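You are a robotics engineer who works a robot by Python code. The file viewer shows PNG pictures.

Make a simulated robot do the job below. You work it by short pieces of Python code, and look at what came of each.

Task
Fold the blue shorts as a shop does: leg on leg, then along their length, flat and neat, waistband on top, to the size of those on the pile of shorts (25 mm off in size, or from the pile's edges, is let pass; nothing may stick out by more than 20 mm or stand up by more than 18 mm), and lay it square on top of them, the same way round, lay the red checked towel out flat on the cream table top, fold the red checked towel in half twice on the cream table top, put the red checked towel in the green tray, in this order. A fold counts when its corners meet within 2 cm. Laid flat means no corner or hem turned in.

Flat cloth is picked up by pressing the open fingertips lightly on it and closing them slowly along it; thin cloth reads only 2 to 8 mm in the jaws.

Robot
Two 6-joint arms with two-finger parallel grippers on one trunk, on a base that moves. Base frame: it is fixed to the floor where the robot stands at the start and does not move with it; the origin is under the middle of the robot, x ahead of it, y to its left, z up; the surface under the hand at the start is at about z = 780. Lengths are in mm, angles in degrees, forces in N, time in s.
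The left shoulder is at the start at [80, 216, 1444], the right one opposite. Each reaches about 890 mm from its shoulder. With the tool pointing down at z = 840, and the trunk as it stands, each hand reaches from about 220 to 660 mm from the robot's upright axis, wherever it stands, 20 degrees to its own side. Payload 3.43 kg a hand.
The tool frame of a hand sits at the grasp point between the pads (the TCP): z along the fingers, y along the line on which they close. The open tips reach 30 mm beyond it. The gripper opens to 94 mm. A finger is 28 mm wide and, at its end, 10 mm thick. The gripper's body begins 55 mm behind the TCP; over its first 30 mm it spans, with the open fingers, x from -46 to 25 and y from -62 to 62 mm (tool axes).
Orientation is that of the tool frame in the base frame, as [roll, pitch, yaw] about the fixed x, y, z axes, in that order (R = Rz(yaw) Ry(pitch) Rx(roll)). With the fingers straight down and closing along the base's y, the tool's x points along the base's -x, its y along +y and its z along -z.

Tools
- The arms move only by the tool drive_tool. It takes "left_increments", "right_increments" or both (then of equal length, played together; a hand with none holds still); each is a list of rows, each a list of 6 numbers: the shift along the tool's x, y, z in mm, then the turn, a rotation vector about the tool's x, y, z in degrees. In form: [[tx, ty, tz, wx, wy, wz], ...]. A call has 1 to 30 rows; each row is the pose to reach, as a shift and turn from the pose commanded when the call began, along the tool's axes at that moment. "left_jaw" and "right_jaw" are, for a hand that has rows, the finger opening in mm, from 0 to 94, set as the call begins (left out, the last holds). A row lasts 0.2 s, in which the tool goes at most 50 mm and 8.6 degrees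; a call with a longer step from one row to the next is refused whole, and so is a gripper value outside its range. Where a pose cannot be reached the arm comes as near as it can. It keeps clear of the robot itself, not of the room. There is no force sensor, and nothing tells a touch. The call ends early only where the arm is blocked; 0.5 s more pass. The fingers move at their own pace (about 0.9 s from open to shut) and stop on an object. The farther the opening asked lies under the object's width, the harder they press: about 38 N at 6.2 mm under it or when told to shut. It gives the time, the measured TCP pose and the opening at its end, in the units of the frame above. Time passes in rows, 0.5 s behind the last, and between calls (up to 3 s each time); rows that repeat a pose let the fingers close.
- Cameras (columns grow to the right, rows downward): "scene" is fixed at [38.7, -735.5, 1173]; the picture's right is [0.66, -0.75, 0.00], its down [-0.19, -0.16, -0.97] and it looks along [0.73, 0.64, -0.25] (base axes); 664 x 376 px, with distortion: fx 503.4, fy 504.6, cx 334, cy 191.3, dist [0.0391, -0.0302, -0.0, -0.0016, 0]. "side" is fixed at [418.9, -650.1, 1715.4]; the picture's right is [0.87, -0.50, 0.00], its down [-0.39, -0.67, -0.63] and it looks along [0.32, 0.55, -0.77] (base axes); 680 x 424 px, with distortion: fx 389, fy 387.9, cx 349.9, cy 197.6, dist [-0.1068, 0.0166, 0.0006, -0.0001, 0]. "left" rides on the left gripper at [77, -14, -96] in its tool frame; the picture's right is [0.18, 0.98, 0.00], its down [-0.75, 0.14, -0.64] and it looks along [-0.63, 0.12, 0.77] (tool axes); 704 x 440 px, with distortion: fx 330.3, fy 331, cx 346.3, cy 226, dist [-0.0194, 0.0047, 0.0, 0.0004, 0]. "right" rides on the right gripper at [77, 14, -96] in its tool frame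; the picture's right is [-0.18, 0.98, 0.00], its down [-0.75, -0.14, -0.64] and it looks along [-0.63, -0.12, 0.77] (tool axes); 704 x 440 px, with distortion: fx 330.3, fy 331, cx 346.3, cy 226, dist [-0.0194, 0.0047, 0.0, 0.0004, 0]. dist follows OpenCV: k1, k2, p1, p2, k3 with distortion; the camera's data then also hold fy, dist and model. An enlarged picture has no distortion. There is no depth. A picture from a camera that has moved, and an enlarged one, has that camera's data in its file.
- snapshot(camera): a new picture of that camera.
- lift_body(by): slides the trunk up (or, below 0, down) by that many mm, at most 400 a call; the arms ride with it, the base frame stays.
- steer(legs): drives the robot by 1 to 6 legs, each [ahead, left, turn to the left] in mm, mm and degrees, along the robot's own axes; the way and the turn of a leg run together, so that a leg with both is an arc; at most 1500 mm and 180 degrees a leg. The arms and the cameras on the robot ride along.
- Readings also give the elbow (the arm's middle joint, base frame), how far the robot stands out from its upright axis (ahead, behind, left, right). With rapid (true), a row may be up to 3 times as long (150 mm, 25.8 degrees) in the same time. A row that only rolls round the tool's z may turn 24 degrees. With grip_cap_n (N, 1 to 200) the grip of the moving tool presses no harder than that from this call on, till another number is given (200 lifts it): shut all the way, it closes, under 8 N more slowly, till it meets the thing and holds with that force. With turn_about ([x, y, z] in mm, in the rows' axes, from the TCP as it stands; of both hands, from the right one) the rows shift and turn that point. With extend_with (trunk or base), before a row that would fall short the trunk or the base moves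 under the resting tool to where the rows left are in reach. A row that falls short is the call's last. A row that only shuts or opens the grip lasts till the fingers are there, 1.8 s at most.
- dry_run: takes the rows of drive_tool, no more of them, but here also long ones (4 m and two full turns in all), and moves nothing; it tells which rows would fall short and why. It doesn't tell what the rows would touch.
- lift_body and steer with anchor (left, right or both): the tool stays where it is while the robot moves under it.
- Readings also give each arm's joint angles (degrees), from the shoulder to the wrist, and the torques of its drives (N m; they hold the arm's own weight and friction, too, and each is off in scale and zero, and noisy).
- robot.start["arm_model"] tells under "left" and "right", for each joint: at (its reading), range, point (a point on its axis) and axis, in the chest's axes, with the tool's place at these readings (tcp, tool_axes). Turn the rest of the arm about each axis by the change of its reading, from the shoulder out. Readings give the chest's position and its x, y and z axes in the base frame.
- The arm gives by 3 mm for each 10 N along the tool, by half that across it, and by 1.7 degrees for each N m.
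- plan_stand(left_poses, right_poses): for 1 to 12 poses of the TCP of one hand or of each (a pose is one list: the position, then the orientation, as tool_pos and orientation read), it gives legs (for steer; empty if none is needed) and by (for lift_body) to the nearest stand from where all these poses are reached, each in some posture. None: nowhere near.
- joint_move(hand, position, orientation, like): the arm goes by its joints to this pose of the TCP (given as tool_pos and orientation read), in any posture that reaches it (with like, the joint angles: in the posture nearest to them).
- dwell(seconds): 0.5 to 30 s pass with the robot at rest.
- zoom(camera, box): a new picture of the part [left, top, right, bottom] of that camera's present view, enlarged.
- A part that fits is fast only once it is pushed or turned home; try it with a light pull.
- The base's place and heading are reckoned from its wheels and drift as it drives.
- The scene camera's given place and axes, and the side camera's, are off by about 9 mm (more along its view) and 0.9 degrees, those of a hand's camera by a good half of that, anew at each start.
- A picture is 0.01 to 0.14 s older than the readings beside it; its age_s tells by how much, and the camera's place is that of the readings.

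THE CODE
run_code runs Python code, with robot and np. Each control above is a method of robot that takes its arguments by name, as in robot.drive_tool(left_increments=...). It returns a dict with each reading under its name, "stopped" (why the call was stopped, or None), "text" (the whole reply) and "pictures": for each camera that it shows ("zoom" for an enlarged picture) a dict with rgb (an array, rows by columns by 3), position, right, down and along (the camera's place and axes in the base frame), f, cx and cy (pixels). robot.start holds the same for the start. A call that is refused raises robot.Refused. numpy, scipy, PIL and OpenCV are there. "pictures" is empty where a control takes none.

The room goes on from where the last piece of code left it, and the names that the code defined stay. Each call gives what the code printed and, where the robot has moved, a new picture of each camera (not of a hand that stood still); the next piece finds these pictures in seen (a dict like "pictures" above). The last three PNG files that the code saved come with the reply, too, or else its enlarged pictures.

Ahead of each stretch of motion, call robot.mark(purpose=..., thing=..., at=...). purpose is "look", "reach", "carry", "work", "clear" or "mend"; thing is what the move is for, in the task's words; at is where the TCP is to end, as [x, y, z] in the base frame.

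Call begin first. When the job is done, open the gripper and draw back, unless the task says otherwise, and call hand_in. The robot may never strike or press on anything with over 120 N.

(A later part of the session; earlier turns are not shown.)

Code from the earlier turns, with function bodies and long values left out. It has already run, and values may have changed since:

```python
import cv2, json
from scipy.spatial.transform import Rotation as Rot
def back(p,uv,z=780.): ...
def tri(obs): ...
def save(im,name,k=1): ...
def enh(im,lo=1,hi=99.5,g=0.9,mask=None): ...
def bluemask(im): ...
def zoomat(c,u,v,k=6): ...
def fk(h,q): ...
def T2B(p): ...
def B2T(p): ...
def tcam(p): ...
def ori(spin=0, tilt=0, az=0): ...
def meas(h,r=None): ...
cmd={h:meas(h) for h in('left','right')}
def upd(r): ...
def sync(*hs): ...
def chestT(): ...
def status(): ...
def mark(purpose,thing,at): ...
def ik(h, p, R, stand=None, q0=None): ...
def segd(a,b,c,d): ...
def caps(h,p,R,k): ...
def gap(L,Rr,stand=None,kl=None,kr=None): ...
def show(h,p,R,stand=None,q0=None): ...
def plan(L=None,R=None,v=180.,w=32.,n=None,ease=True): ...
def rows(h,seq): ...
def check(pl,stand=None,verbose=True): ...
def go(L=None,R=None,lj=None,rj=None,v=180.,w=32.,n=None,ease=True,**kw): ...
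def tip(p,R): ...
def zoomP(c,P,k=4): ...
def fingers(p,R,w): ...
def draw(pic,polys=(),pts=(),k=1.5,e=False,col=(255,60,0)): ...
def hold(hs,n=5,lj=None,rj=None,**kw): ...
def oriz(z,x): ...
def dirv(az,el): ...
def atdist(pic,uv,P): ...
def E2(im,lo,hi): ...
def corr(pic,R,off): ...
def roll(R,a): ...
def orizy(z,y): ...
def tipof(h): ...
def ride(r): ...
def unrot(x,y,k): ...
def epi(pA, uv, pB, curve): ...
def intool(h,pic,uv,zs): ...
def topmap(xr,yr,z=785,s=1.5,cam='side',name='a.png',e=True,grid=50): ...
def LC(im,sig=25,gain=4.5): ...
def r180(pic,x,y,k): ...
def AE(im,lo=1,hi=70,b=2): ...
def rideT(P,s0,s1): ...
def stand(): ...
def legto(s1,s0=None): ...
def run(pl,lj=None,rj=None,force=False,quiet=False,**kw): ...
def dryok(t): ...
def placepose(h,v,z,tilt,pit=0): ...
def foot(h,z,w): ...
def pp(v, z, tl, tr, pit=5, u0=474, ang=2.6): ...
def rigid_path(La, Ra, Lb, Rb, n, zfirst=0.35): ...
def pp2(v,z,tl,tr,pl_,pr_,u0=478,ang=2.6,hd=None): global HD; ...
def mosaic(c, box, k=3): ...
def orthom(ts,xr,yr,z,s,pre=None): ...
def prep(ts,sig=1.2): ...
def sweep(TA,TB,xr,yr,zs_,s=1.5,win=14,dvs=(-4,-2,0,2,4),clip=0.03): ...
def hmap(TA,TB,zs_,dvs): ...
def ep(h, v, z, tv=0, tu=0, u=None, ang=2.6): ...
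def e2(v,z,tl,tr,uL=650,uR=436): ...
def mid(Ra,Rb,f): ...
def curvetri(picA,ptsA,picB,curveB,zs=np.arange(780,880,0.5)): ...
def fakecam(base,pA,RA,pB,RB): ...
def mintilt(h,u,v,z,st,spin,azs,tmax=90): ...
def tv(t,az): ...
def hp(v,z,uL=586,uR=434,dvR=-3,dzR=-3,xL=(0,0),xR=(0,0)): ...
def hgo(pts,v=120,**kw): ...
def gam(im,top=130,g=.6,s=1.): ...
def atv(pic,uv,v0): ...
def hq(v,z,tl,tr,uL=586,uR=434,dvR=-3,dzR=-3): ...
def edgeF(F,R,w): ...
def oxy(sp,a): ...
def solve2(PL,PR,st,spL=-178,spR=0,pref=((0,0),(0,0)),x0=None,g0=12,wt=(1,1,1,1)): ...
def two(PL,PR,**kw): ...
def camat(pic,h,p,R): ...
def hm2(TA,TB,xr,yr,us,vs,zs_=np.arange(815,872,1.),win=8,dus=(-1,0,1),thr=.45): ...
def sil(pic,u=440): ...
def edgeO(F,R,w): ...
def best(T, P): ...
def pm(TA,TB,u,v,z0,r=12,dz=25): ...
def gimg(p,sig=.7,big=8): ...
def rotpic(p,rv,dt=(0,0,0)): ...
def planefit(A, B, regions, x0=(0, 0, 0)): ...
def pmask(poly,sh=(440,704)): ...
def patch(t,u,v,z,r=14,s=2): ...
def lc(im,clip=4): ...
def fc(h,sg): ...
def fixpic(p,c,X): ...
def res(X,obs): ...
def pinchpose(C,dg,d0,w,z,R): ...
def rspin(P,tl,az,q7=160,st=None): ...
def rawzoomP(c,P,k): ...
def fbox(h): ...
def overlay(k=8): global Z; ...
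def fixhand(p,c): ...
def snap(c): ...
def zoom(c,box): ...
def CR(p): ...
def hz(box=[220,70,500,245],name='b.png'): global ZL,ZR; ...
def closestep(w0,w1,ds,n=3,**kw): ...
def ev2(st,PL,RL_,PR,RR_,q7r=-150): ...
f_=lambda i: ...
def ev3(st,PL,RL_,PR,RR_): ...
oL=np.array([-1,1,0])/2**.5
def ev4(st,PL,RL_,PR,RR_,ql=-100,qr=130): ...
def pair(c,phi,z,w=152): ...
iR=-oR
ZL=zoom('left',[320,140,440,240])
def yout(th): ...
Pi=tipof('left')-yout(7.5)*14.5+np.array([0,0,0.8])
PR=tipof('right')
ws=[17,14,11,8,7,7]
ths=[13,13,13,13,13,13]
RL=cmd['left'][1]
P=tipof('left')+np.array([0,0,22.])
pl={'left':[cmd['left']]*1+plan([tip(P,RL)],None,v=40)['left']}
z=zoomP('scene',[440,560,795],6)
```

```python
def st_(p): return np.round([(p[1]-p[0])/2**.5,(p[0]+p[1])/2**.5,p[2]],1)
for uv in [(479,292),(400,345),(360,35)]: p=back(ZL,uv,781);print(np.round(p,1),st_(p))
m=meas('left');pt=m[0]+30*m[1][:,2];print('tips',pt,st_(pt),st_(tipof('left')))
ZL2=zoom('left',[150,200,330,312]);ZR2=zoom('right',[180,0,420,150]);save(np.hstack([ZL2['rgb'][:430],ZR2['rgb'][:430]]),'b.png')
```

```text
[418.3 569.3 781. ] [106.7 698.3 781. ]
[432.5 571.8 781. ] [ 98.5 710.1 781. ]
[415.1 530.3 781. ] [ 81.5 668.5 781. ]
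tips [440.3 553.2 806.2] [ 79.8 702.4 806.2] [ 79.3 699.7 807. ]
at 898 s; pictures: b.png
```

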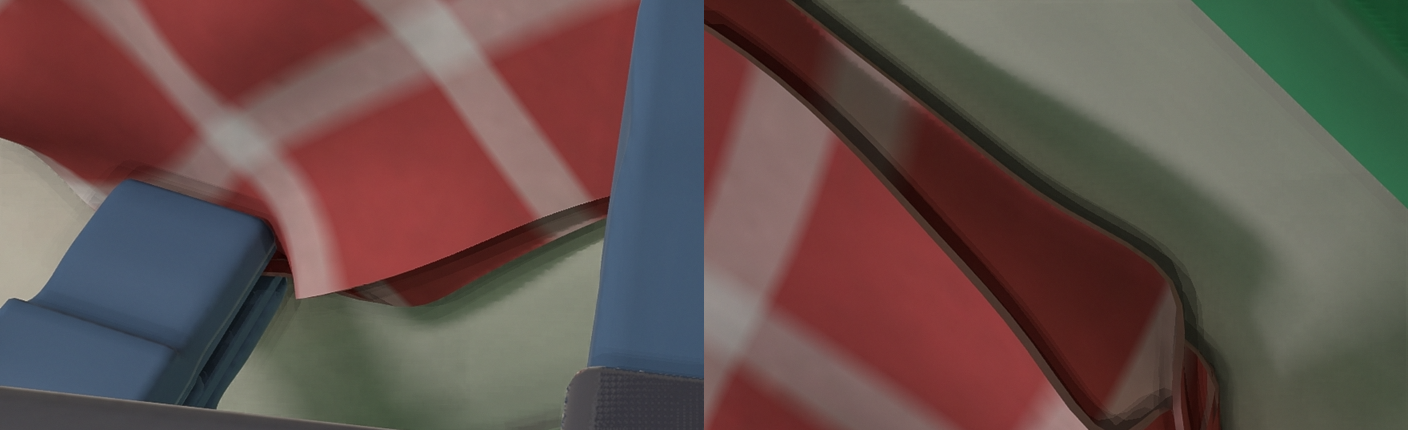

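```python
def stp(s,t,z): return np.array([(t-s)/2**.5,(t+s)/2**.5,z])
def fromouter(Po,w,th): return tip(Po-yout(th)*w/2,ori(45,th,-45))
tc=698.
go([fromouter(stp(85,tc,789),3,17)],None,v=40,quiet=True)
seq=[(87,788,18,21),(89,788,36,25),(89,788,42,27),(89,787.5,42,24),(89,787,42,18),(89,786,42,12),(89,785,42,8.5)]
pl={'left':[fromouter(stp(s,tc,z_),w,th) for s,z_,w,th in seq]}
run(pl,lj=42)
hz([260,110,470,240])
z=zoomP('scene',[440,560,795],6);save(cv2.resize(z['rgb'][80:260,180:480],None,fx=2.4,fy=2.4,interpolation=cv2.INTER_CUBIC),'c.png')
```

```text
left rows 7 margin 19 (j6 row 6) Dmax 485 elbow zmin 1003 dq 6 q end [-13.  -3.   0. 102.   8. -96.  23.]
arm gap 33 row 6
left [443.2 547.2 815.9] err [ 1.   2.2 -1.9] ang 0.4 w 41.3 q [-13.3, -2.6, 0.0, 101.8, 8.3, -95.9, 22.5]
right [584.4 564.2 815.2] err [-1.   2.1  1. ] ang 0.8 w 3.6 q [-27.4, 38.3, 0.0, 41.9, 3.1, -90.6, 109.1]
chest [ 175.3  210.6 1367.1] hdg 36.9 t 901.1 stopped None
at 901 s; pictures: scene, left, side, b.png, c.png
```

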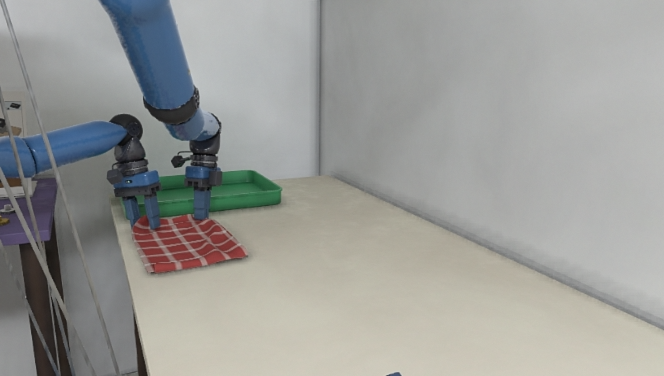

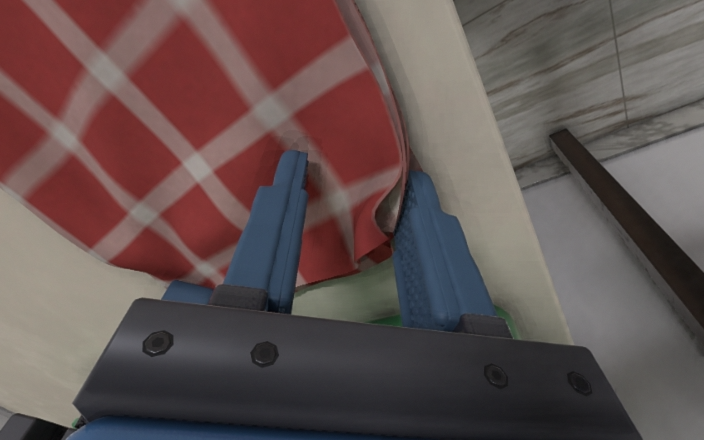

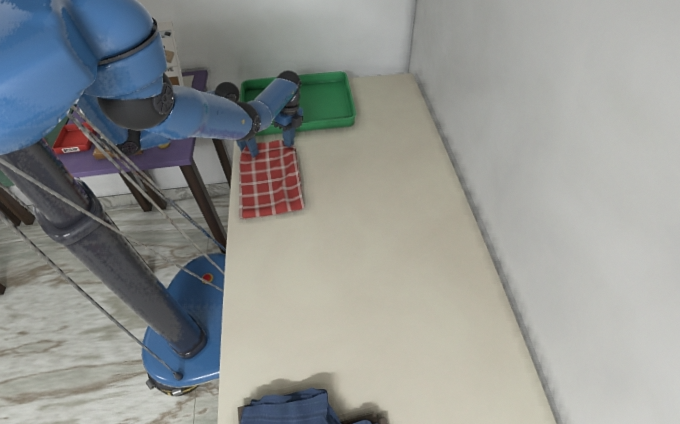

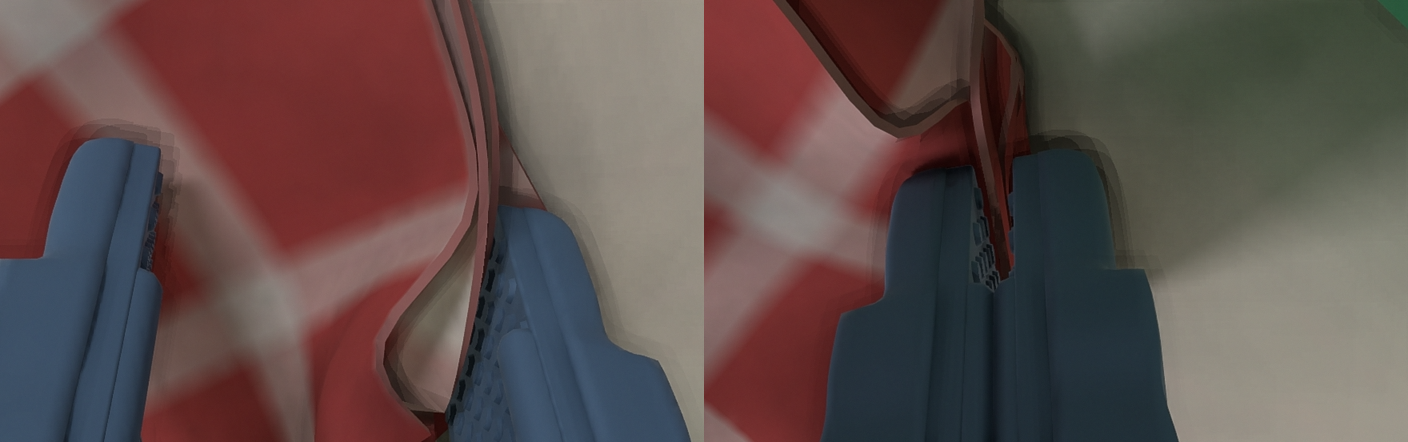

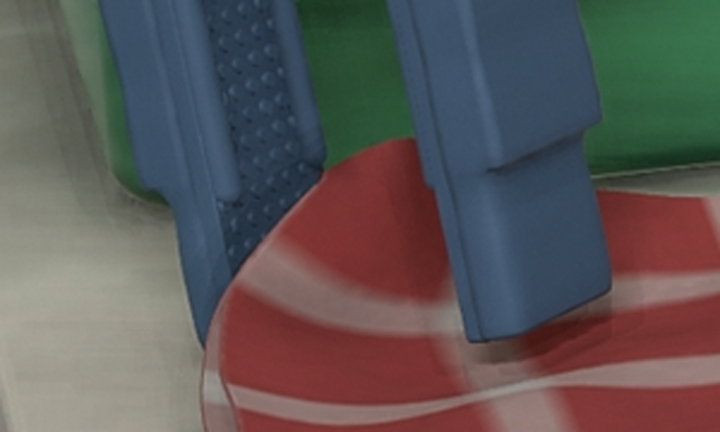

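```python
ZL=zoom('left',[320,170,460,275]);save(np.clip(ZL['rgb'].astype(float)*1.6,0,255).astype(np.uint8),'b.png')
S=zoomP('side',[440,560,795],6);save(cv2.resize(S['rgb'][130:280,220:470],None,fx=2.8,fy=2.8,interpolation=cv2.INTER_CUBIC),'c.png')
```

```text
at 901 s; pictures: b.png, c.png
```

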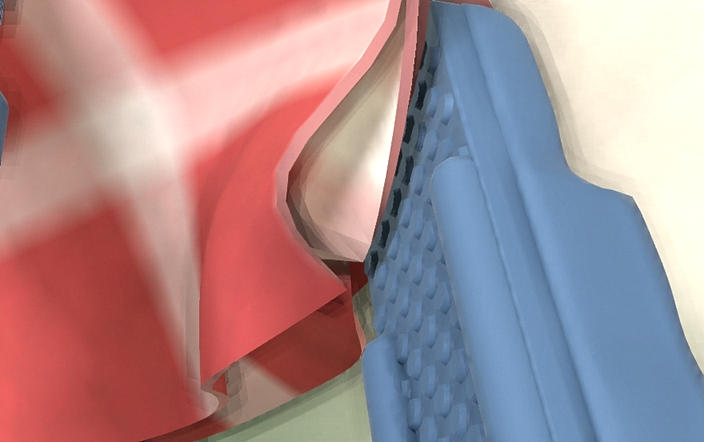

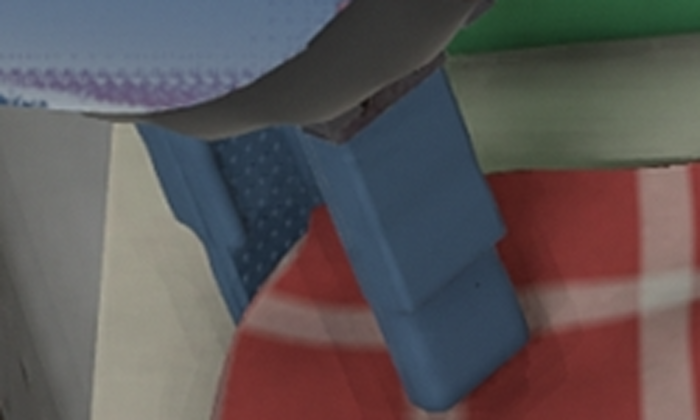

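```python
m=meas('left')
def raytool(pic,uv):
    o=np.array(pic['position']);p=back(pic,uv,700.);d=p-o;d/=np.linalg.norm(d)
    return m[1].T@(o-m[0]),m[1].T@d
for n,uv in (('Ctip',(368,258)),('Btip',(348,291)),('Bapex near',(275,200)),('Bapex far',(200,385)),('hem at stripe',(370,35)),('A far',(358,360))):
    o,d=raytool(ZL,uv);print(n,[tuple(np.round((o+d*(30-h-o[2])/d[2])[:2],1)) for h in (10,15,20,25,30,35)])
z=zoomP('scene',[440,560,795],6)
for n,uv,uz in (('Bapex near',(275,200),(180+370/2.4,80+146/2.4)),('stripe',(355,55),(180+245/2.4,80+257/2.4))):
    P_,e=tri([(ZL,uv),(z,uz)]);print(n,np.round(P_),e,np.round(m[1].T@(P_-m[0]),1))
```

```text
Ctip [(np.float64(-14.9), np.float64(22.1)), (np.float64(-10.8), np.float64(20.4)), (np.float64(-6.7), np.float64(18.6)), (np.float64(-2.6), np.float64(16.9)), (np.float64(1.5), np.float64(15.2)), (np.float64(5.6), np.float64(13.4))]
Btip [(np.float64(-20.0), np.float64(21.2)), (np.float64(-15.7), np.float64(19.5)), (np.float64(-11.4), np.float64(17.8)), (np.float64(-7.1), np.float64(16.2)), (np.float64(-2.8), np.float64(14.5)), (np.float64(1.5), np.float64(12.8))]
Bapex near [(np.float64(-8.8), np.float64(10.1)), (np.float64(-4.9), np.float64(8.9)), (np.float64(-1.1), np.float64(7.7)), (np.float64(2.7), np.float64(6.5)), (np.float64(6.5), np.float64(5.3)), (np.float64(10.4), np.float64(4.1))]
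Bapex far [(np.float64(-37.9), np.float64(7.9)), (np.float64(-32.8), np.float64(6.7)), (np.float64(-27.7), np.float64(5.6)), (np.float64(-22.6), np.float64(4.5)), (np.float64(-17.6), np.float64(3.4)), (np.float64(-12.5), np.float64(2.3))]
hem at stripe [(np.float64(12.8), np.float64(14.5)), (np.float64(15.7), np.float64(13.1)), (np.float64(18.6), np.float64(11.7)), (np.float64(21.5), np.float64(10.3)), (np.float64(24.4), np.float64(8.9)), (np.float64(27.3), np.float64(7.5))]
A far [(np.float64(-30.4), np.float64(25.3)), (np.float64(-25.6), np.float64(23.4)), (np.float64(-20.9), np.float64(21.5)), (np.float64(-16.1), np.float64(19.7)), (np.float64(-11.4), np.float64(17.8)), (np.float64(-6.6), np.float64(15.9))]
Bapex near [437. 545. 818.] [3.3, 3.3] [ 5.8  2.5 -3. ]
stripe [422. 541. 806.] [2.8, 2.8] [19.6 12.3  8.3]
at 901 s; pictures: 2132_zoom.png
```

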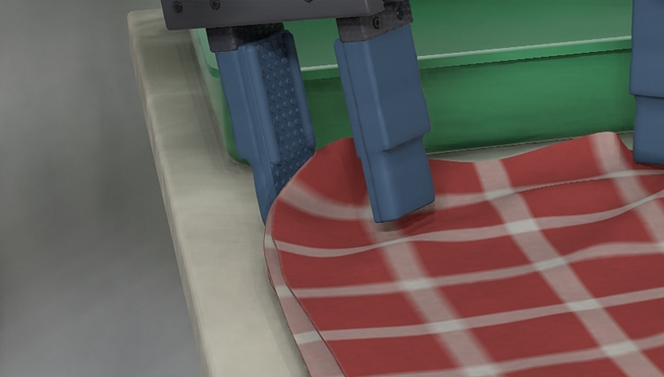

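```python
go([fromouter(stp(89,tc,798.5),42,10)],None,v=30,quiet=True);status()
ZL=zoom('left',[300,140,470,275]);save(np.clip(ZL['rgb'].astype(float)*1.5,0,255).astype(np.uint8),'b.png')
z=zoomP('scene',[440,560,795],6);save(cv2.resize(z['rgb'][80:260,180:480],None,fx=2.4,fy=2.4,interpolation=cv2.INTER_CUBIC),'c.png')
```

```text
left [442.6 546.3 830.2] err [ 1.   0.7 -1.5] ang 0.1 w 41.5 q [-12.5, -2.7, 0.0, 104.2, 9.5, -97.9, 22.3]
right [584.4 564.2 815.2] err [-1.   2.1  1. ] ang 0.8 w 3.6 q [-27.4, 38.3, 0.0, 41.9, 3.1, -90.6, 109.1]
chest [ 175.2  210.7 1367.1] hdg 36.9 t 902.3 stopped None
at 902 s; pictures: scene, left, side, b.png, c.png
```

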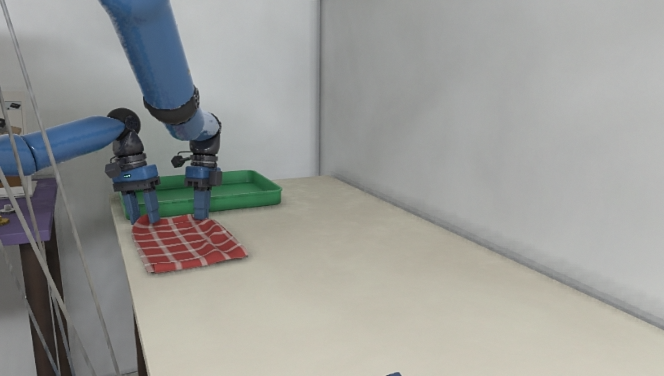

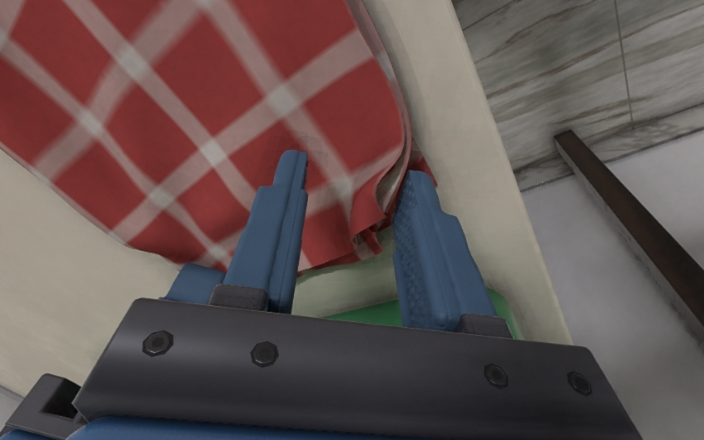

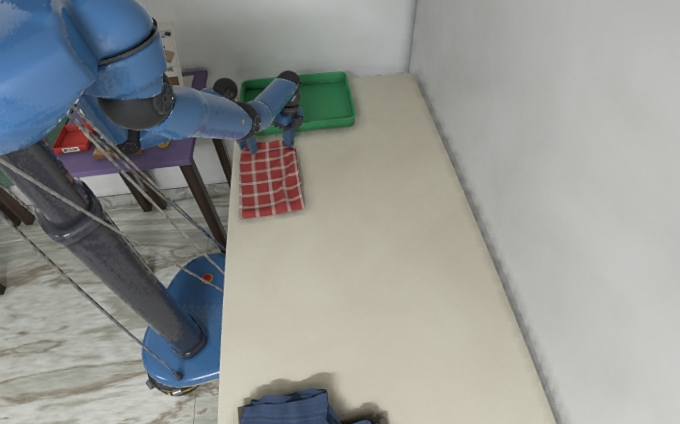

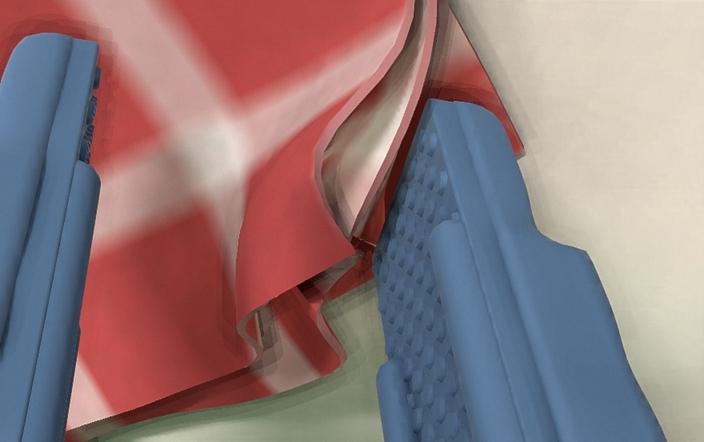

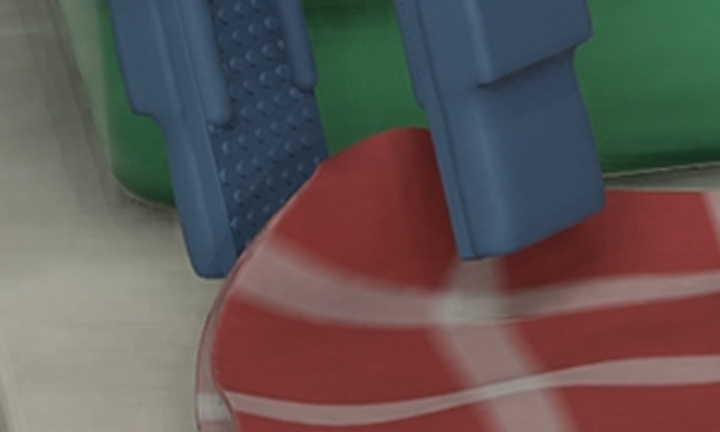

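```python
go([fromouter(stp(102,tc+4,791),42,30)],None,v=30,w=25,quiet=True);status()
ZL=zoom('left',[300,140,470,275]);save(np.clip(ZL['rgb'].astype(float)*1.5,0,255).astype(np.uint8),'b.png')
z=zoomP('scene',[440,560,795],6);save(cv2.resize(z['rgb'][80:260,180:480],None,fx=2.4,fy=2.4,interpolation=cv2.INTER_CUBIC),'c.png')
```

```text
left [427.1 567.4 825.7] err [ 0.6  1.2 -1.8] ang 0.1 w 41.5 q [3.3, -5.6, 0.0, 102.1, 29.9, -93.2, 7.3]
right [584.4 564.2 815.2] err [-1.   2.1  1. ] ang 0.8 w 3.6 q [-27.4, 38.3, 0.0, 41.9, 3.1, -90.7, 109.1]
chest [ 175.2  210.8 1367.1] hdg 36.9 t 903.7 stopped None
at 904 s; pictures: scene, left, side, b.png, c.png
```

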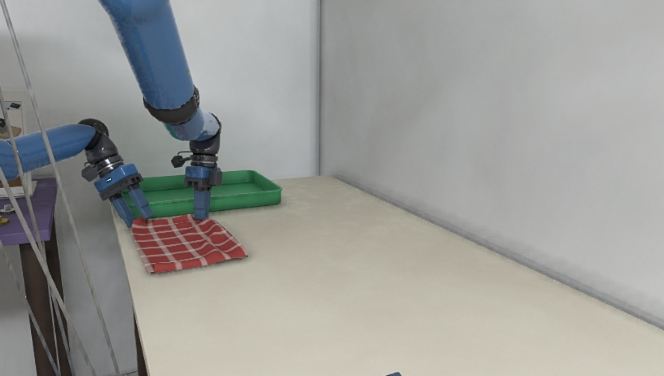

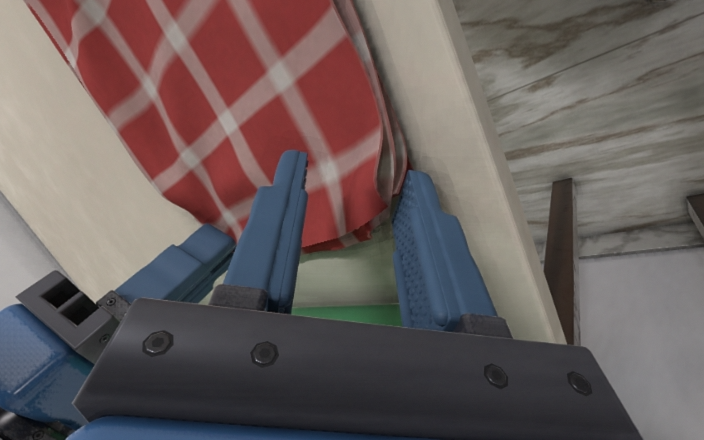

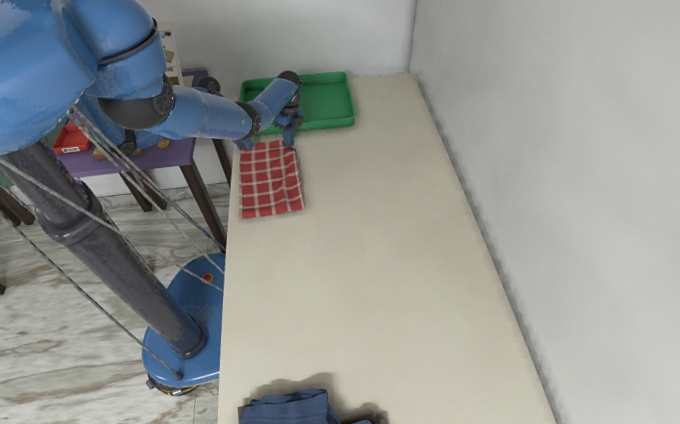

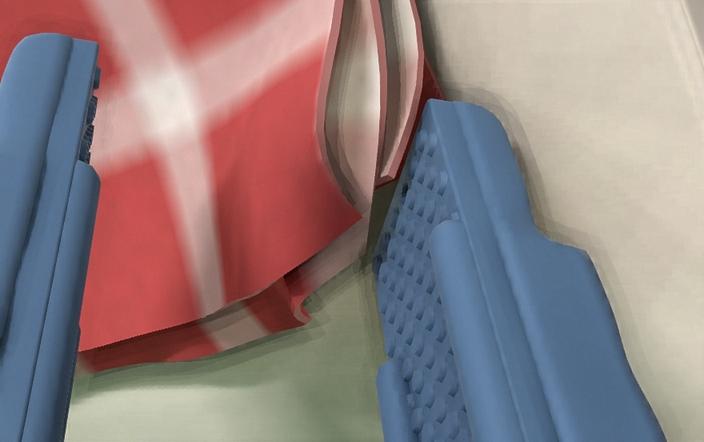

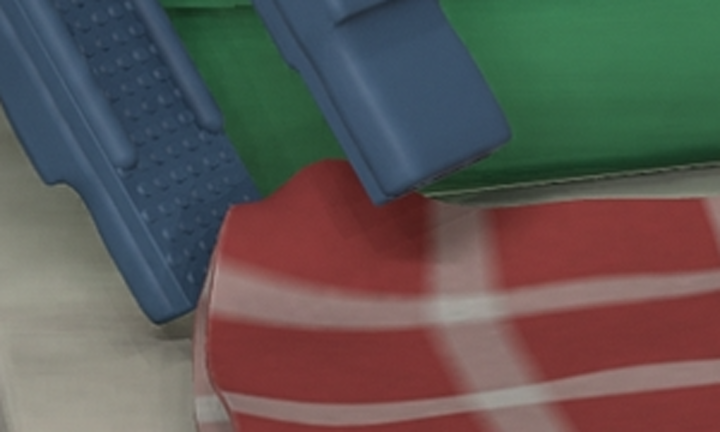

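```python
S=zoomP('side',[440,560,795],6);save(cv2.resize(S['rgb'][130:280,220:470],None,fx=2.8,fy=2.8,interpolation=cv2.INTER_CUBIC),'c.png')
for n,uv,uz in (('Btip',(360,218),(232,207)),('Bapex',(265,292),(330,160))):
    P_,e=tri([(ZL,uv),(z,(180+uz[0]/2.4,80+uz[1]/2.4))]);print(n,np.round(P_),st_(P_),e)
for n,uv in (('A',(365,245)),('C',(390,180)),('kink',(305,322))):
    print(n,[tuple(np.round(back(ZL,uv,zz_)[:2]).astype(int)) for zz_ in (783,790,797,804)])
ZR=zoom('right',[0,0,200,125]);save(np.clip(ZR['rgb'].astype(float)*1.6,0,255).astype(np.uint8),'b.png')
```

```text
Btip [421. 569. 806.] [104.6 700.7 805.8] [1.1, 1.1]
Bapex [438. 574. 810.] [ 96.4 715.1 810.5] [0.7, 0.7]
A [(np.int64(440), np.int64(581)), (np.int64(435), np.int64(579)), (np.int64(430), np.int64(576)), (np.int64(425), np.int64(574))]
C [(np.int64(430), np.int64(573)), (np.int64(426), np.int64(571)), (np.int64(422), np.int64(569)), (np.int64(418), np.int64(567))]
kink [(np.int64(457), np.int64(591)), (np.int64(451), np.int64(588)), (np.int64(446), np.int64(585)), (np.int64(440), np.int64(582))]
at 904 s; pictures: c.png, b.png
```

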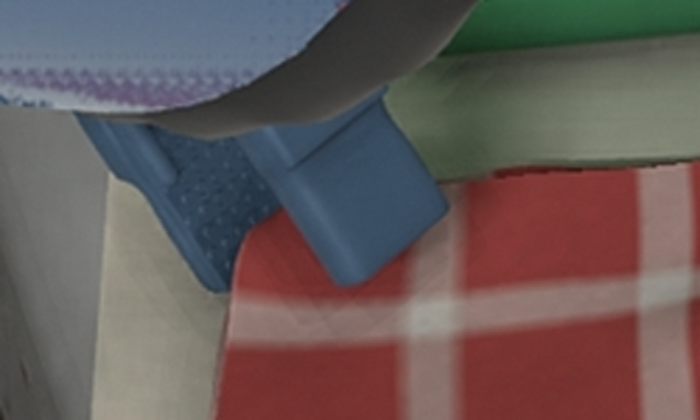

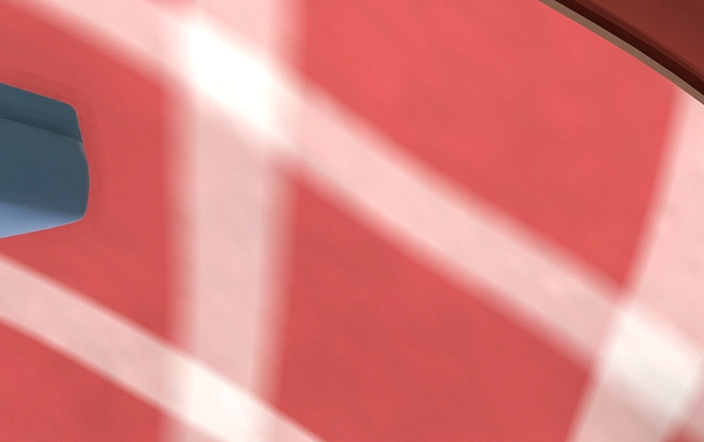

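```python
a=snap('left');save(a['rgb'],'a.png')
ZE=zoom('left',[400,100,600,225]);save(ZE['rgb'],'b.png')
sd=snap('side');sc=snap('scene')
S=zoom('side',[120,110,280,210]);Z=zoom('scene',[0,140,160,260]);save(np.hstack([S['rgb'][:370],Z['rgb'][:370]]),'c.png')
print(S['rgb'].shape,Z['rgb'].shape)
```

```text
(423, 680, 3) (377, 664, 3)
at 904 s; pictures: a.png, b.png, c.png
```

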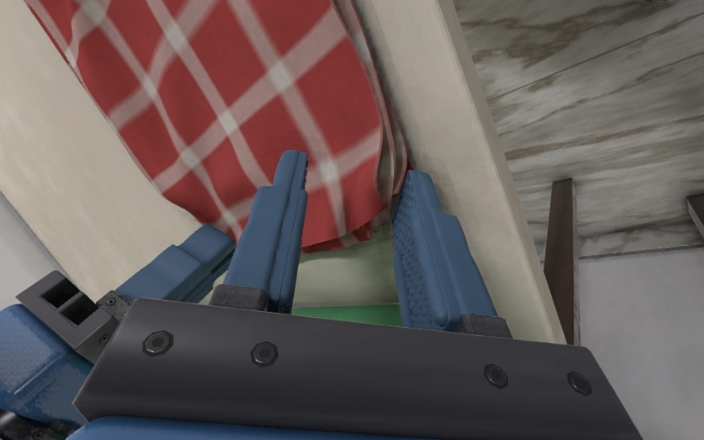

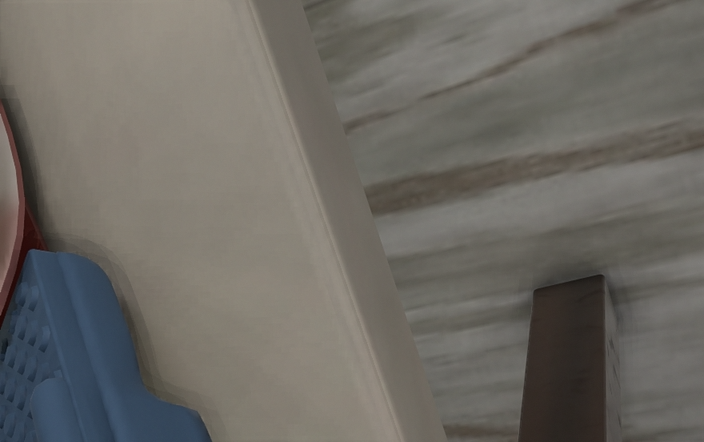

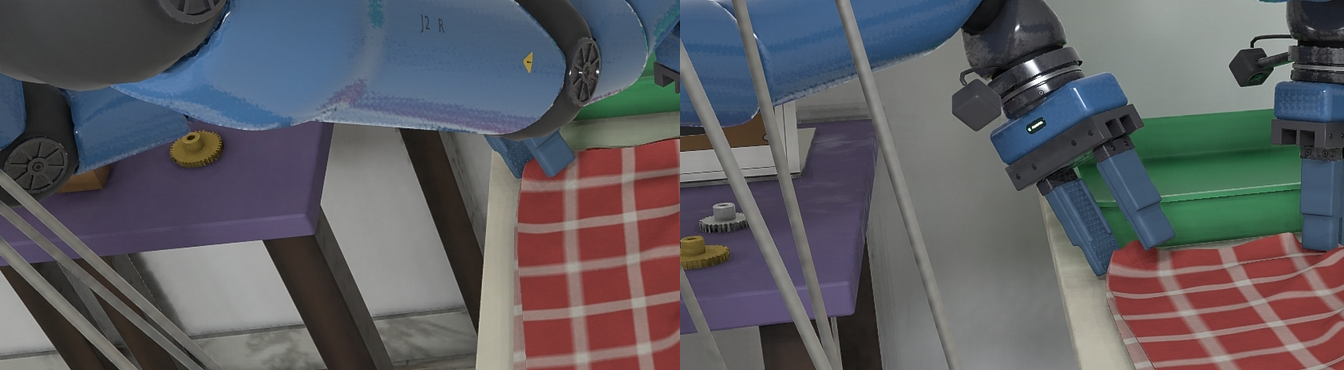

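```python
print('edge',[np.round(back(ZE,uv,779),1) for uv in [(252,3),(320,200),(402,438)]])
print('purple corner',tri([(S,(316,208)),(Z,(176,287))]),'gear',tri([(S,(195,137)),(Z,(12,241))]))
TRAY=(np.array([402,622,779.]),np.array([845,938,822.]));TABLE=(np.array([381,-900,740.]),np.array([1100,1000,779.5]));PURP=(np.array([-400,525,700.]),np.array([255,1000,800.]))
def boxd(P,B): return np.linalg.norm(np.maximum(np.maximum(B[0]-P,P-B[1]),0),axis=-1)
def body(h,p,R):
    g=np.array([[x,y,z_] for x in np.linspace(-46,25,8) for y in np.linspace(-62,62,13) for z_ in (-55,-70,-85,-110,-135)],float)
    cam=np.array([[x,(-14 if h=='left' else 14)+y,z_] for x in (60,105) for y in (-24,24) for z_ in (-85,-130)],float)
    return p+np.vstack([g,cam])@R.T
def clr(h,p,R):
    P=body(h,p,R);k=ik(h,p,R)
    arm=np.array([k['el']+(k['wr']-k['el'])*f for f in np.linspace(0,1,8)]+[k['wr']+(p-135*R[:,2]-k['wr'])*f for f in (.5,1)])
    return 'tray %.0f table %.0f purple %.0f | arm-purple %.0f arm-tray %.0f'%(boxd(P,TRAY).min(),boxd(P,TABLE).min(),boxd(P,PURP).min(),boxd(arm,PURP).min()-52,boxd(arm,TRAY).min()-52),np.round(k['q']),round(k['margin'])
def oriL(th,az): return ori(90+az,th,az)
def ydir(th,az): return -np.array([np.cos(np.radians(az)),np.sin(np.radians(az)),0])*np.cos(np.radians(th))-np.array([0,0,1])*np.sin(np.radians(th))
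def foot(Po,w,th,az): return tip(np.asarray(Po,float)-ydir(th,az)*w/2,oriL(th,az))
for th,az in ((45,-45),(52,-35),(52,-30),(58,-30)):
    print(th,az,clr('left',*foot(stp(94,705,789),4,th,az)))
for th,az in ((45,-35),(55,-35),(55,-45)):
    print(th,az,clr('left',*foot([368,535,770],40,th,az)),clr('left',*foot([372,533,781],4,th,az)))
```

```text
edge [array([384.7, 547.9, 779. ]), array([385.9, 571.3, 779. ]), array([387.4, 603. , 779. ])]
purple corner (array([250.6, 522. , 815.1]), [1.6, 1.6]) gear (array([153.9, 597.7, 839.7]), [2.1, 2.1])
45 -45 ('tray 0 table 27 purple 75 | arm-purple 92 arm-tray 47', array([ 14.,  -5.,   0.,  93.,  45., -93.,  -5.]), 22)
52 -35 ('tray 9 table 16 purple 50 | arm-purple 65 arm-tray 51', array([ 17.,  -9.,   0.,  93.,  52., -86.,  -4.]), 29)
52 -30 ('tray 16 table 22 purple 46 | arm-purple 61 arm-tray 56', array([ 17., -11.,   0.,  95.,  52., -82.,  -1.]), 33)
58 -30 ('tray 14 table 16 purple 30 | arm-purple 45 arm-tray 54', array([ 20., -11.,   0.,  91.,  59., -83.,  -7.]), 32)
45 -35 ('tray 55 table 60 purple 20 | arm-purple 53 arm-tray 93', array([ 18., -19.,   0., 104.,  45., -87.,  -3.]), 28) ('tray 58 table 64 purple 14 | arm-purple 50 arm-tray 96', array([ 20., -18.,   0., 104.,  45., -88.,  -5.]), 27)
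55 -35 ('tray 58 table 57 purple 2 | arm-purple 30 arm-tray 97', array([ 25., -17.,   0.,  98.,  54., -90., -12.]), 25) ('tray 60 table 60 purple 0 | arm-purple 26 arm-tray 99', array([ 27., -17.,   0.,  97.,  54., -91., -13.]), 24)
55 -45 ('tray 47 table 44 purple 12 | arm-purple 33 arm-tray 83', array([ 24., -13.,   0.,  94.,  53., -98., -16.]), 17) ('tray 47 table 45 purple 8 | arm-purple 28 arm-tray 84', array([ 25., -12.,   0.,  93.,  52., -98., -17.]), 17)
at 904 s; pictures: none, as the robot has not moved
```

```python
PURP=(np.array([-400,518,700.]),np.array([255,1000,822.]))
print(clr('left',*foot(stp(95,704,789.5),4,45,-35)),clr('left',*foot(stp(95,704,789.5),42,45,-35)))
for th,az in ((30,-35),(35,-45),(40,-45)):
    print(th,az,clr('left',*foot([368,540,757],42,th,az)),clr('left',*foot([372,538,790],4,th,az)))
mark('mend','red checked towel: take the bottom ply too',foot(stp(95,704,789.5),42,45,-35)[0])
go([foot(stp(95,704,789.5),42,45,-35)],None,v=30,w=22)
ZL=zoom('left',[280,120,470,270]);save(np.clip(ZL['rgb'].astype(float)*1.4,0,255).astype(np.uint8),'b.png')
z=zoomP('scene',[440,560,795],6);save(cv2.resize(z['rgb'][80:260,180:480],None,fx=2.4,fy=2.4,interpolation=cv2.INTER_CUBIC),'c.png')
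```

```text
('tray 13 table 29 purple 51 | arm-purple 66 arm-tray 56', array([ 14.,  -9.,   0.,  98.,  45., -86.,   2.]), 29) ('tray 13 table 41 purple 68 | arm-purple 83 arm-tray 61', array([ 11.,  -9.,   0., 100.,  45., -86.,   5.]), 29)
30 -35 ('tray 45 table 54 purple 27 | arm-purple 55 arm-tray 80', array([  6., -18.,   0., 107.,  29., -84.,  10.]), 31) ('tray 61 table 79 purple 28 | arm-purple 71 arm-tray 100', array([  9., -18.,   0., 112.,  30., -89.,  10.]), 26)
35 -45 ('tray 38 table 44 purple 26 | arm-purple 49 arm-tray 72', array([ 11., -15.,   0., 103.,  35., -90.,  -3.]), 25) ('tray 51 table 65 purple 29 | arm-purple 64 arm-tray 91', array([ 13., -15.,   0., 107.,  35., -95.,  -3.]), 20)
40 -45 ('tray 39 table 42 purple 19 | arm-purple 38 arm-tray 72', array([ 15., -14.,   0., 101.,  40., -91.,  -7.]), 24) ('tray 50 table 60 purple 22 | arm-purple 53 arm-tray 90', array([ 17., -14.,   0., 105.,  40., -96.,  -6.]), 19)
left rows 6 margin 22 (j6 row 0) Dmax 495 elbow zmin 1003 dq 3 q end [ 11.  -9.   0. 100.  45. -86.   5.]
arm gap 79 row 0
left [425.6 572.  823.9] err [ 0.2  3.4 -1.7] ang 0.3 w 41.5 q [11.4, -8.9, 0.0, 99.2, 44.9, -85.6, 5.1]
right [584.2 564.1 815.2] err [-1.2  2.   1. ] ang 0.7 w 3.6 q [-27.4, 38.3, 0.0, 41.8, 3.1, -90.6, 109.1]
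chest [ 174.9  210.5 1367.1] hdg 36.9 t 905.2 stopped None
at 905 s; pictures: scene, left, side, b.png, c.png
```

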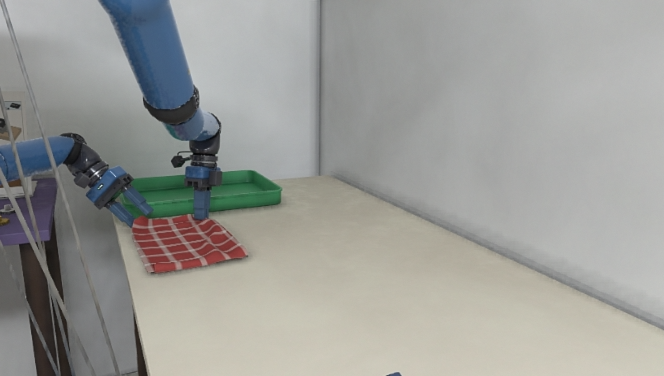

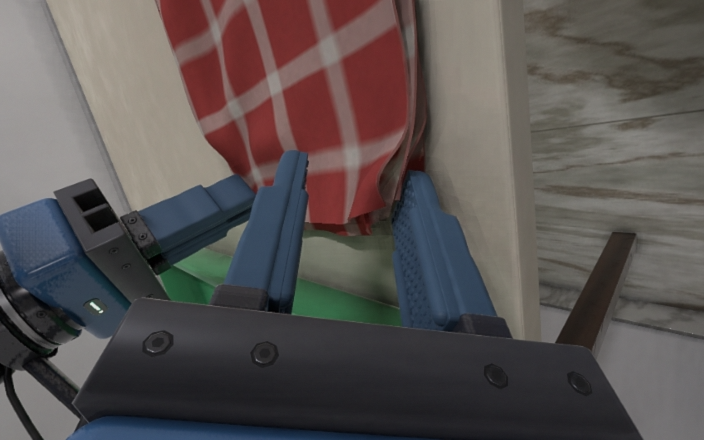

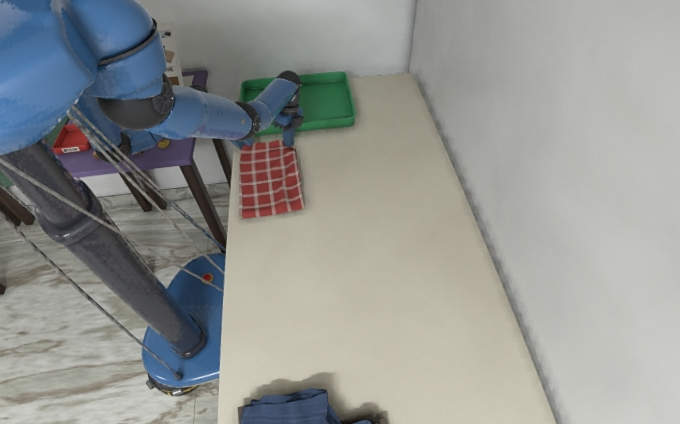

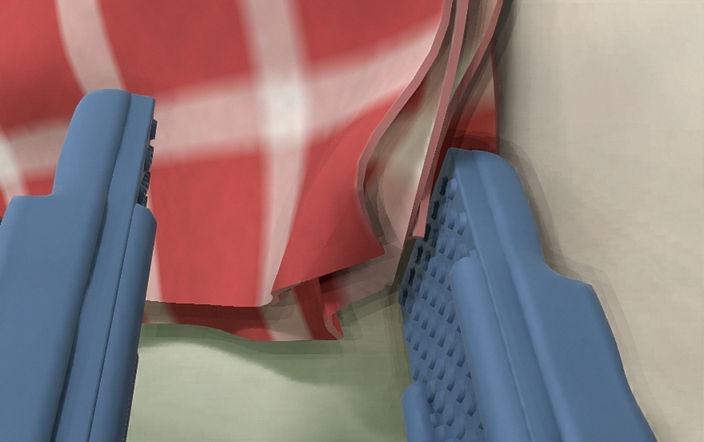

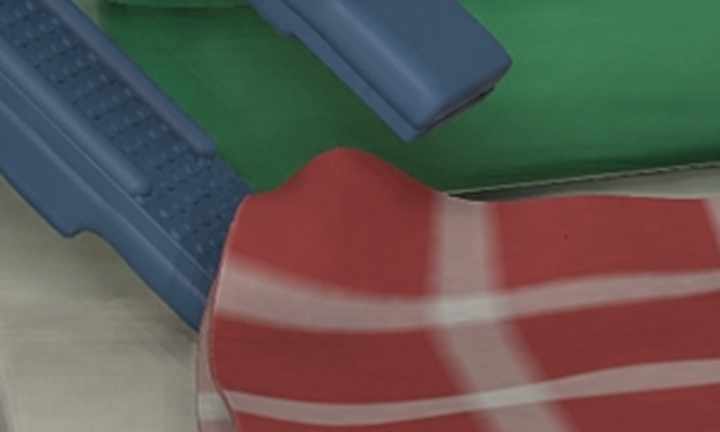

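```python
F0=stp(95,704,789.5);ax=-oriL(45,-35)[:,2]
ws=[42,39,35,31,27,23,19,15,11,7,5,5]
pl={'left':[foot(F0+ax*min(6,1.2*(i+1))+np.array([0,0,1.]),w,45,-35) for i,w in enumerate(ws)]}
run(pl,lj=0,quiet=True,grip_cap_n=7.9);status()
ZL=zoom('left',[280,100,470,250]);save(np.clip(ZL['rgb'].astype(float)*1.4,0,255).astype(np.uint8),'b.png')
z=zoomP('scene',[440,560,795],6);save(cv2.resize(z['rgb'][80:260,180:480],None,fx=2.4,fy=2.4,interpolation=cv2.INTER_CUBIC),'c.png')
```

```text
left [412.7 580.7 814.5] err [ 1.5  2.1 -3.2] ang 0.3 w 11.4 q [14.7, -9.2, 0.0, 97.7, 45.4, -86.4, 1.4]
right [584.4 564.2 815.1] err [-1.   2.1  0.9] ang 0.8 w 3.6 q [-27.4, 38.3, 0.0, 41.9, 3.1, -90.7, 109.1]
chest [ 175.3  210.8 1367.1] hdg 36.9 t 907.8 stopped None
at 908 s; pictures: scene, left, side, b.png, c.png
```

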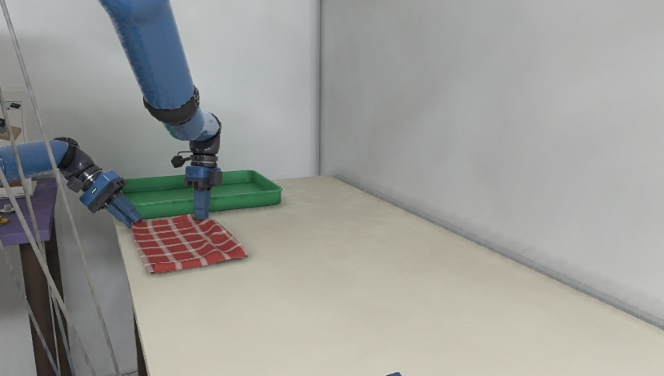

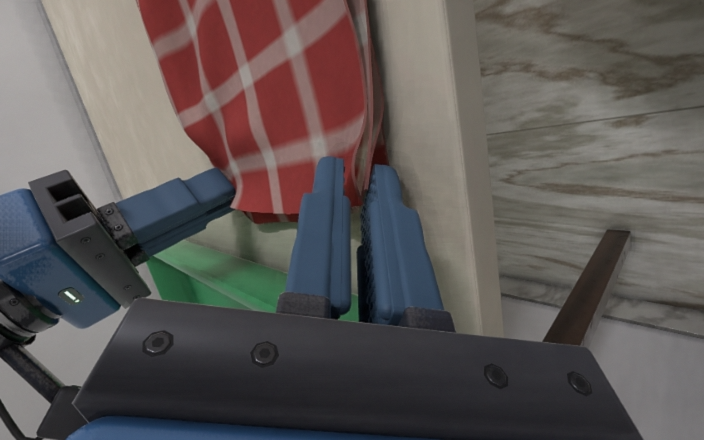

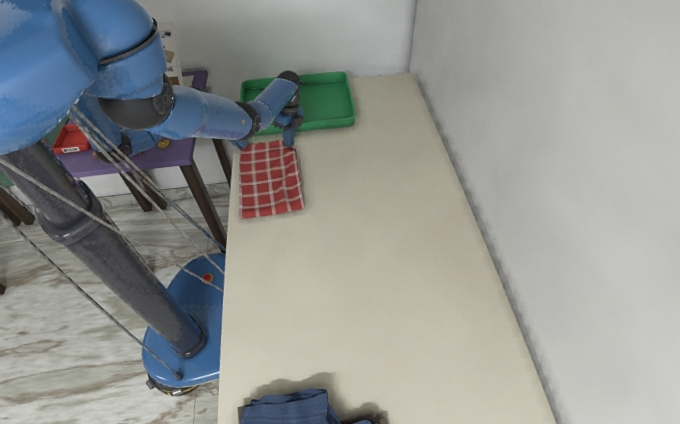

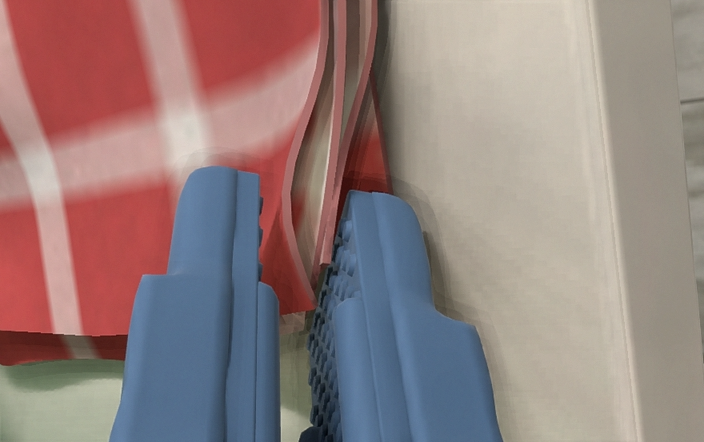

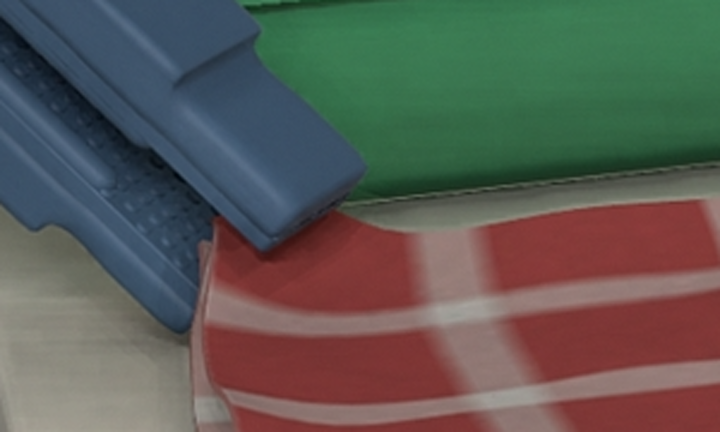

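```python
pl={'left':[foot(F0+ax*a_+np.array([0,0,1.5]),5,45,-35) for a_ in (3,1,1)]}
run(pl,lj=0,quiet=True,grip_cap_n=20);status()
ZL=zoom('left',[300,110,440,220]);save(np.clip(ZL['rgb'].astype(float)*1.4,0,255).astype(np.uint8),'b.png')
z=zoomP('scene',[440,560,795],6);save(cv2.resize(z['rgb'][80:260,180:480],None,fx=2.4,fy=2.4,interpolation=cv2.INTER_CUBIC),'c.png')
```

```text
left [415.2 578.9 812.2] err [ 1.1  2.3 -2.5] ang 0.1 w 3.2 q [13.8, -9.2, 0.0, 97.4, 45.1, -85.6, 1.8]
right [584.4 564.2 815.2] err [-1.   2.1  1. ] ang 0.8 w 3.6 q [-27.4, 38.3, 0.0, 41.9, 3.1, -90.6, 109.1]
chest [ 175.2  210.7 1367.1] hdg 36.9 t 908.9 stopped None
at 909 s; pictures: scene, left, side, b.png, c.png
```

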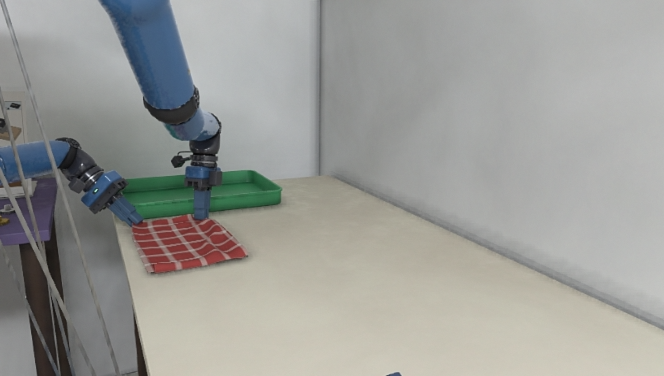

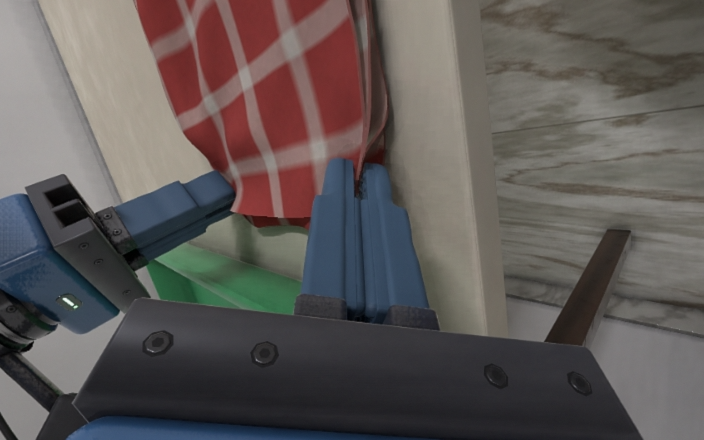

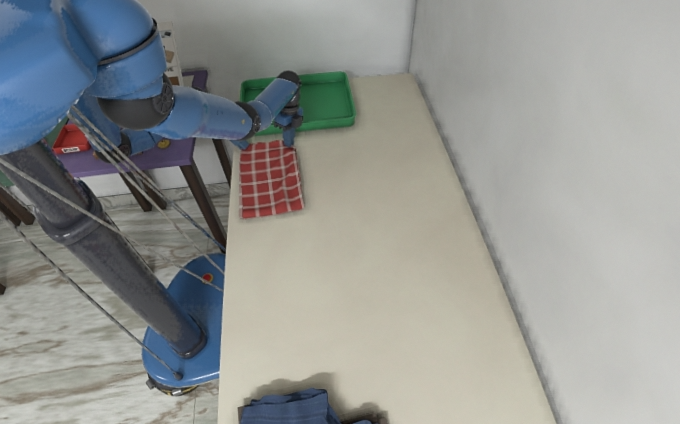

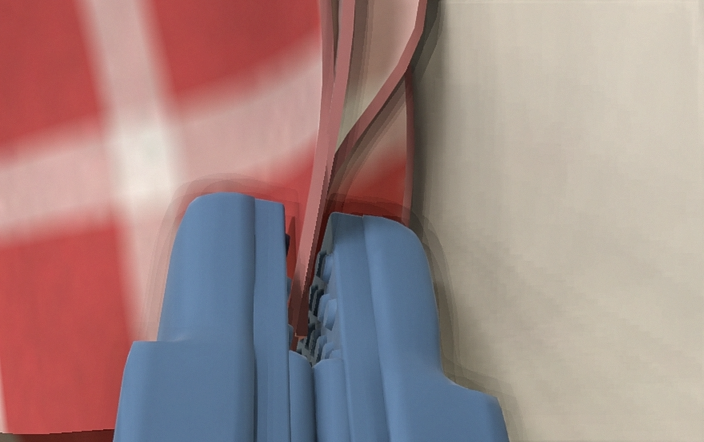

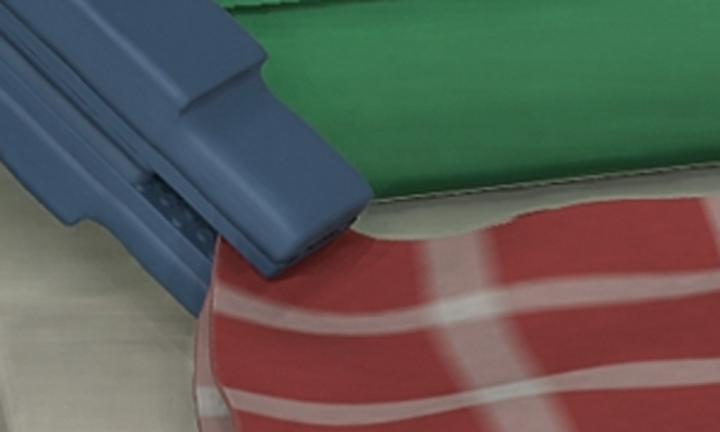

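```python
pL=tipof('left');pR=tipof('right');pv=np.array([450,300,0.])
def rz(p,a): 
    q=Rot.from_euler('z',a,degrees=True).apply(p-pv)+pv;return q
L=[];R=[]
for f in (0.12,0.5,1.0):
    a_=13.8*f
    L.append(tip(rz(pL,a_)+np.array([-2,2,0])*min(1,f*4)+[0,0,-1*f],oriL(45-10*f,-35)))
    R.append(tip(rz(pR,a_)+[0,0,6],ori(-45+a_,10,-135+a_)))
print(clr('left',*L[-1]),clr('right',*R[-1]),L[-1][0]+30*L[-1][1][:,2],R[-1][0]+30*R[-1][1][:,2])
mark('mend','red checked towel: draw the corner over the table edge',L[-1][0])
go(L,R,v=45,w=20)
hz([240,60,500,222])
S=topmap((330,650),(210,650),788,2,name='a.png',e=False)
z=zoomP('scene',[400,540,795],6);save(z['rgb'],'c.png')
```

```text
('tray 62 table 81 purple 17 | arm-purple 59 arm-tray 103', array([ 17., -17.,   0., 109.,  35., -91.,   2.]), 24) ('tray 42 table 84 purple 195 | arm-purple 254 arm-tray 80', array([-36.,  37.,   0.,  46.,   2., -92., 103.]), 23) [367.  554.3 792.5] [516.2 582.2 790.7]
left rows 10 margin 24 (j6 row 9) Dmax 501 elbow zmin 1004 dq 1 q end [ 17. -17.   0. 109.  35. -91.   2.]
right rows 10 margin 23 (j6 row 9) Dmax 657 elbow zmin 1100 dq 3 q end [-36.  37.   0.  46.   2. -92. 103.]
arm gap 82 row 9
left [353.8 567.1 815.2] err [ 0.9  2.9 -1.8] ang 0.7 w 3.3 q [17.0, -16.9, 0.0, 108.5, 35.5, -90.4, 2.0]
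right [519.6 588.7 818.3] err [ 0.7  2.1 -1.9] ang 0.3 w 3.7 q [-35.6, 37.3, 0.0, 44.5, 2.2, -91.9, 103.6]
chest [ 174.6  212.5 1366.6] hdg 36.9 t 911.5 stopped None
at 912 s; pictures: scene, right, left, side, b.png, a.png, c.png
```

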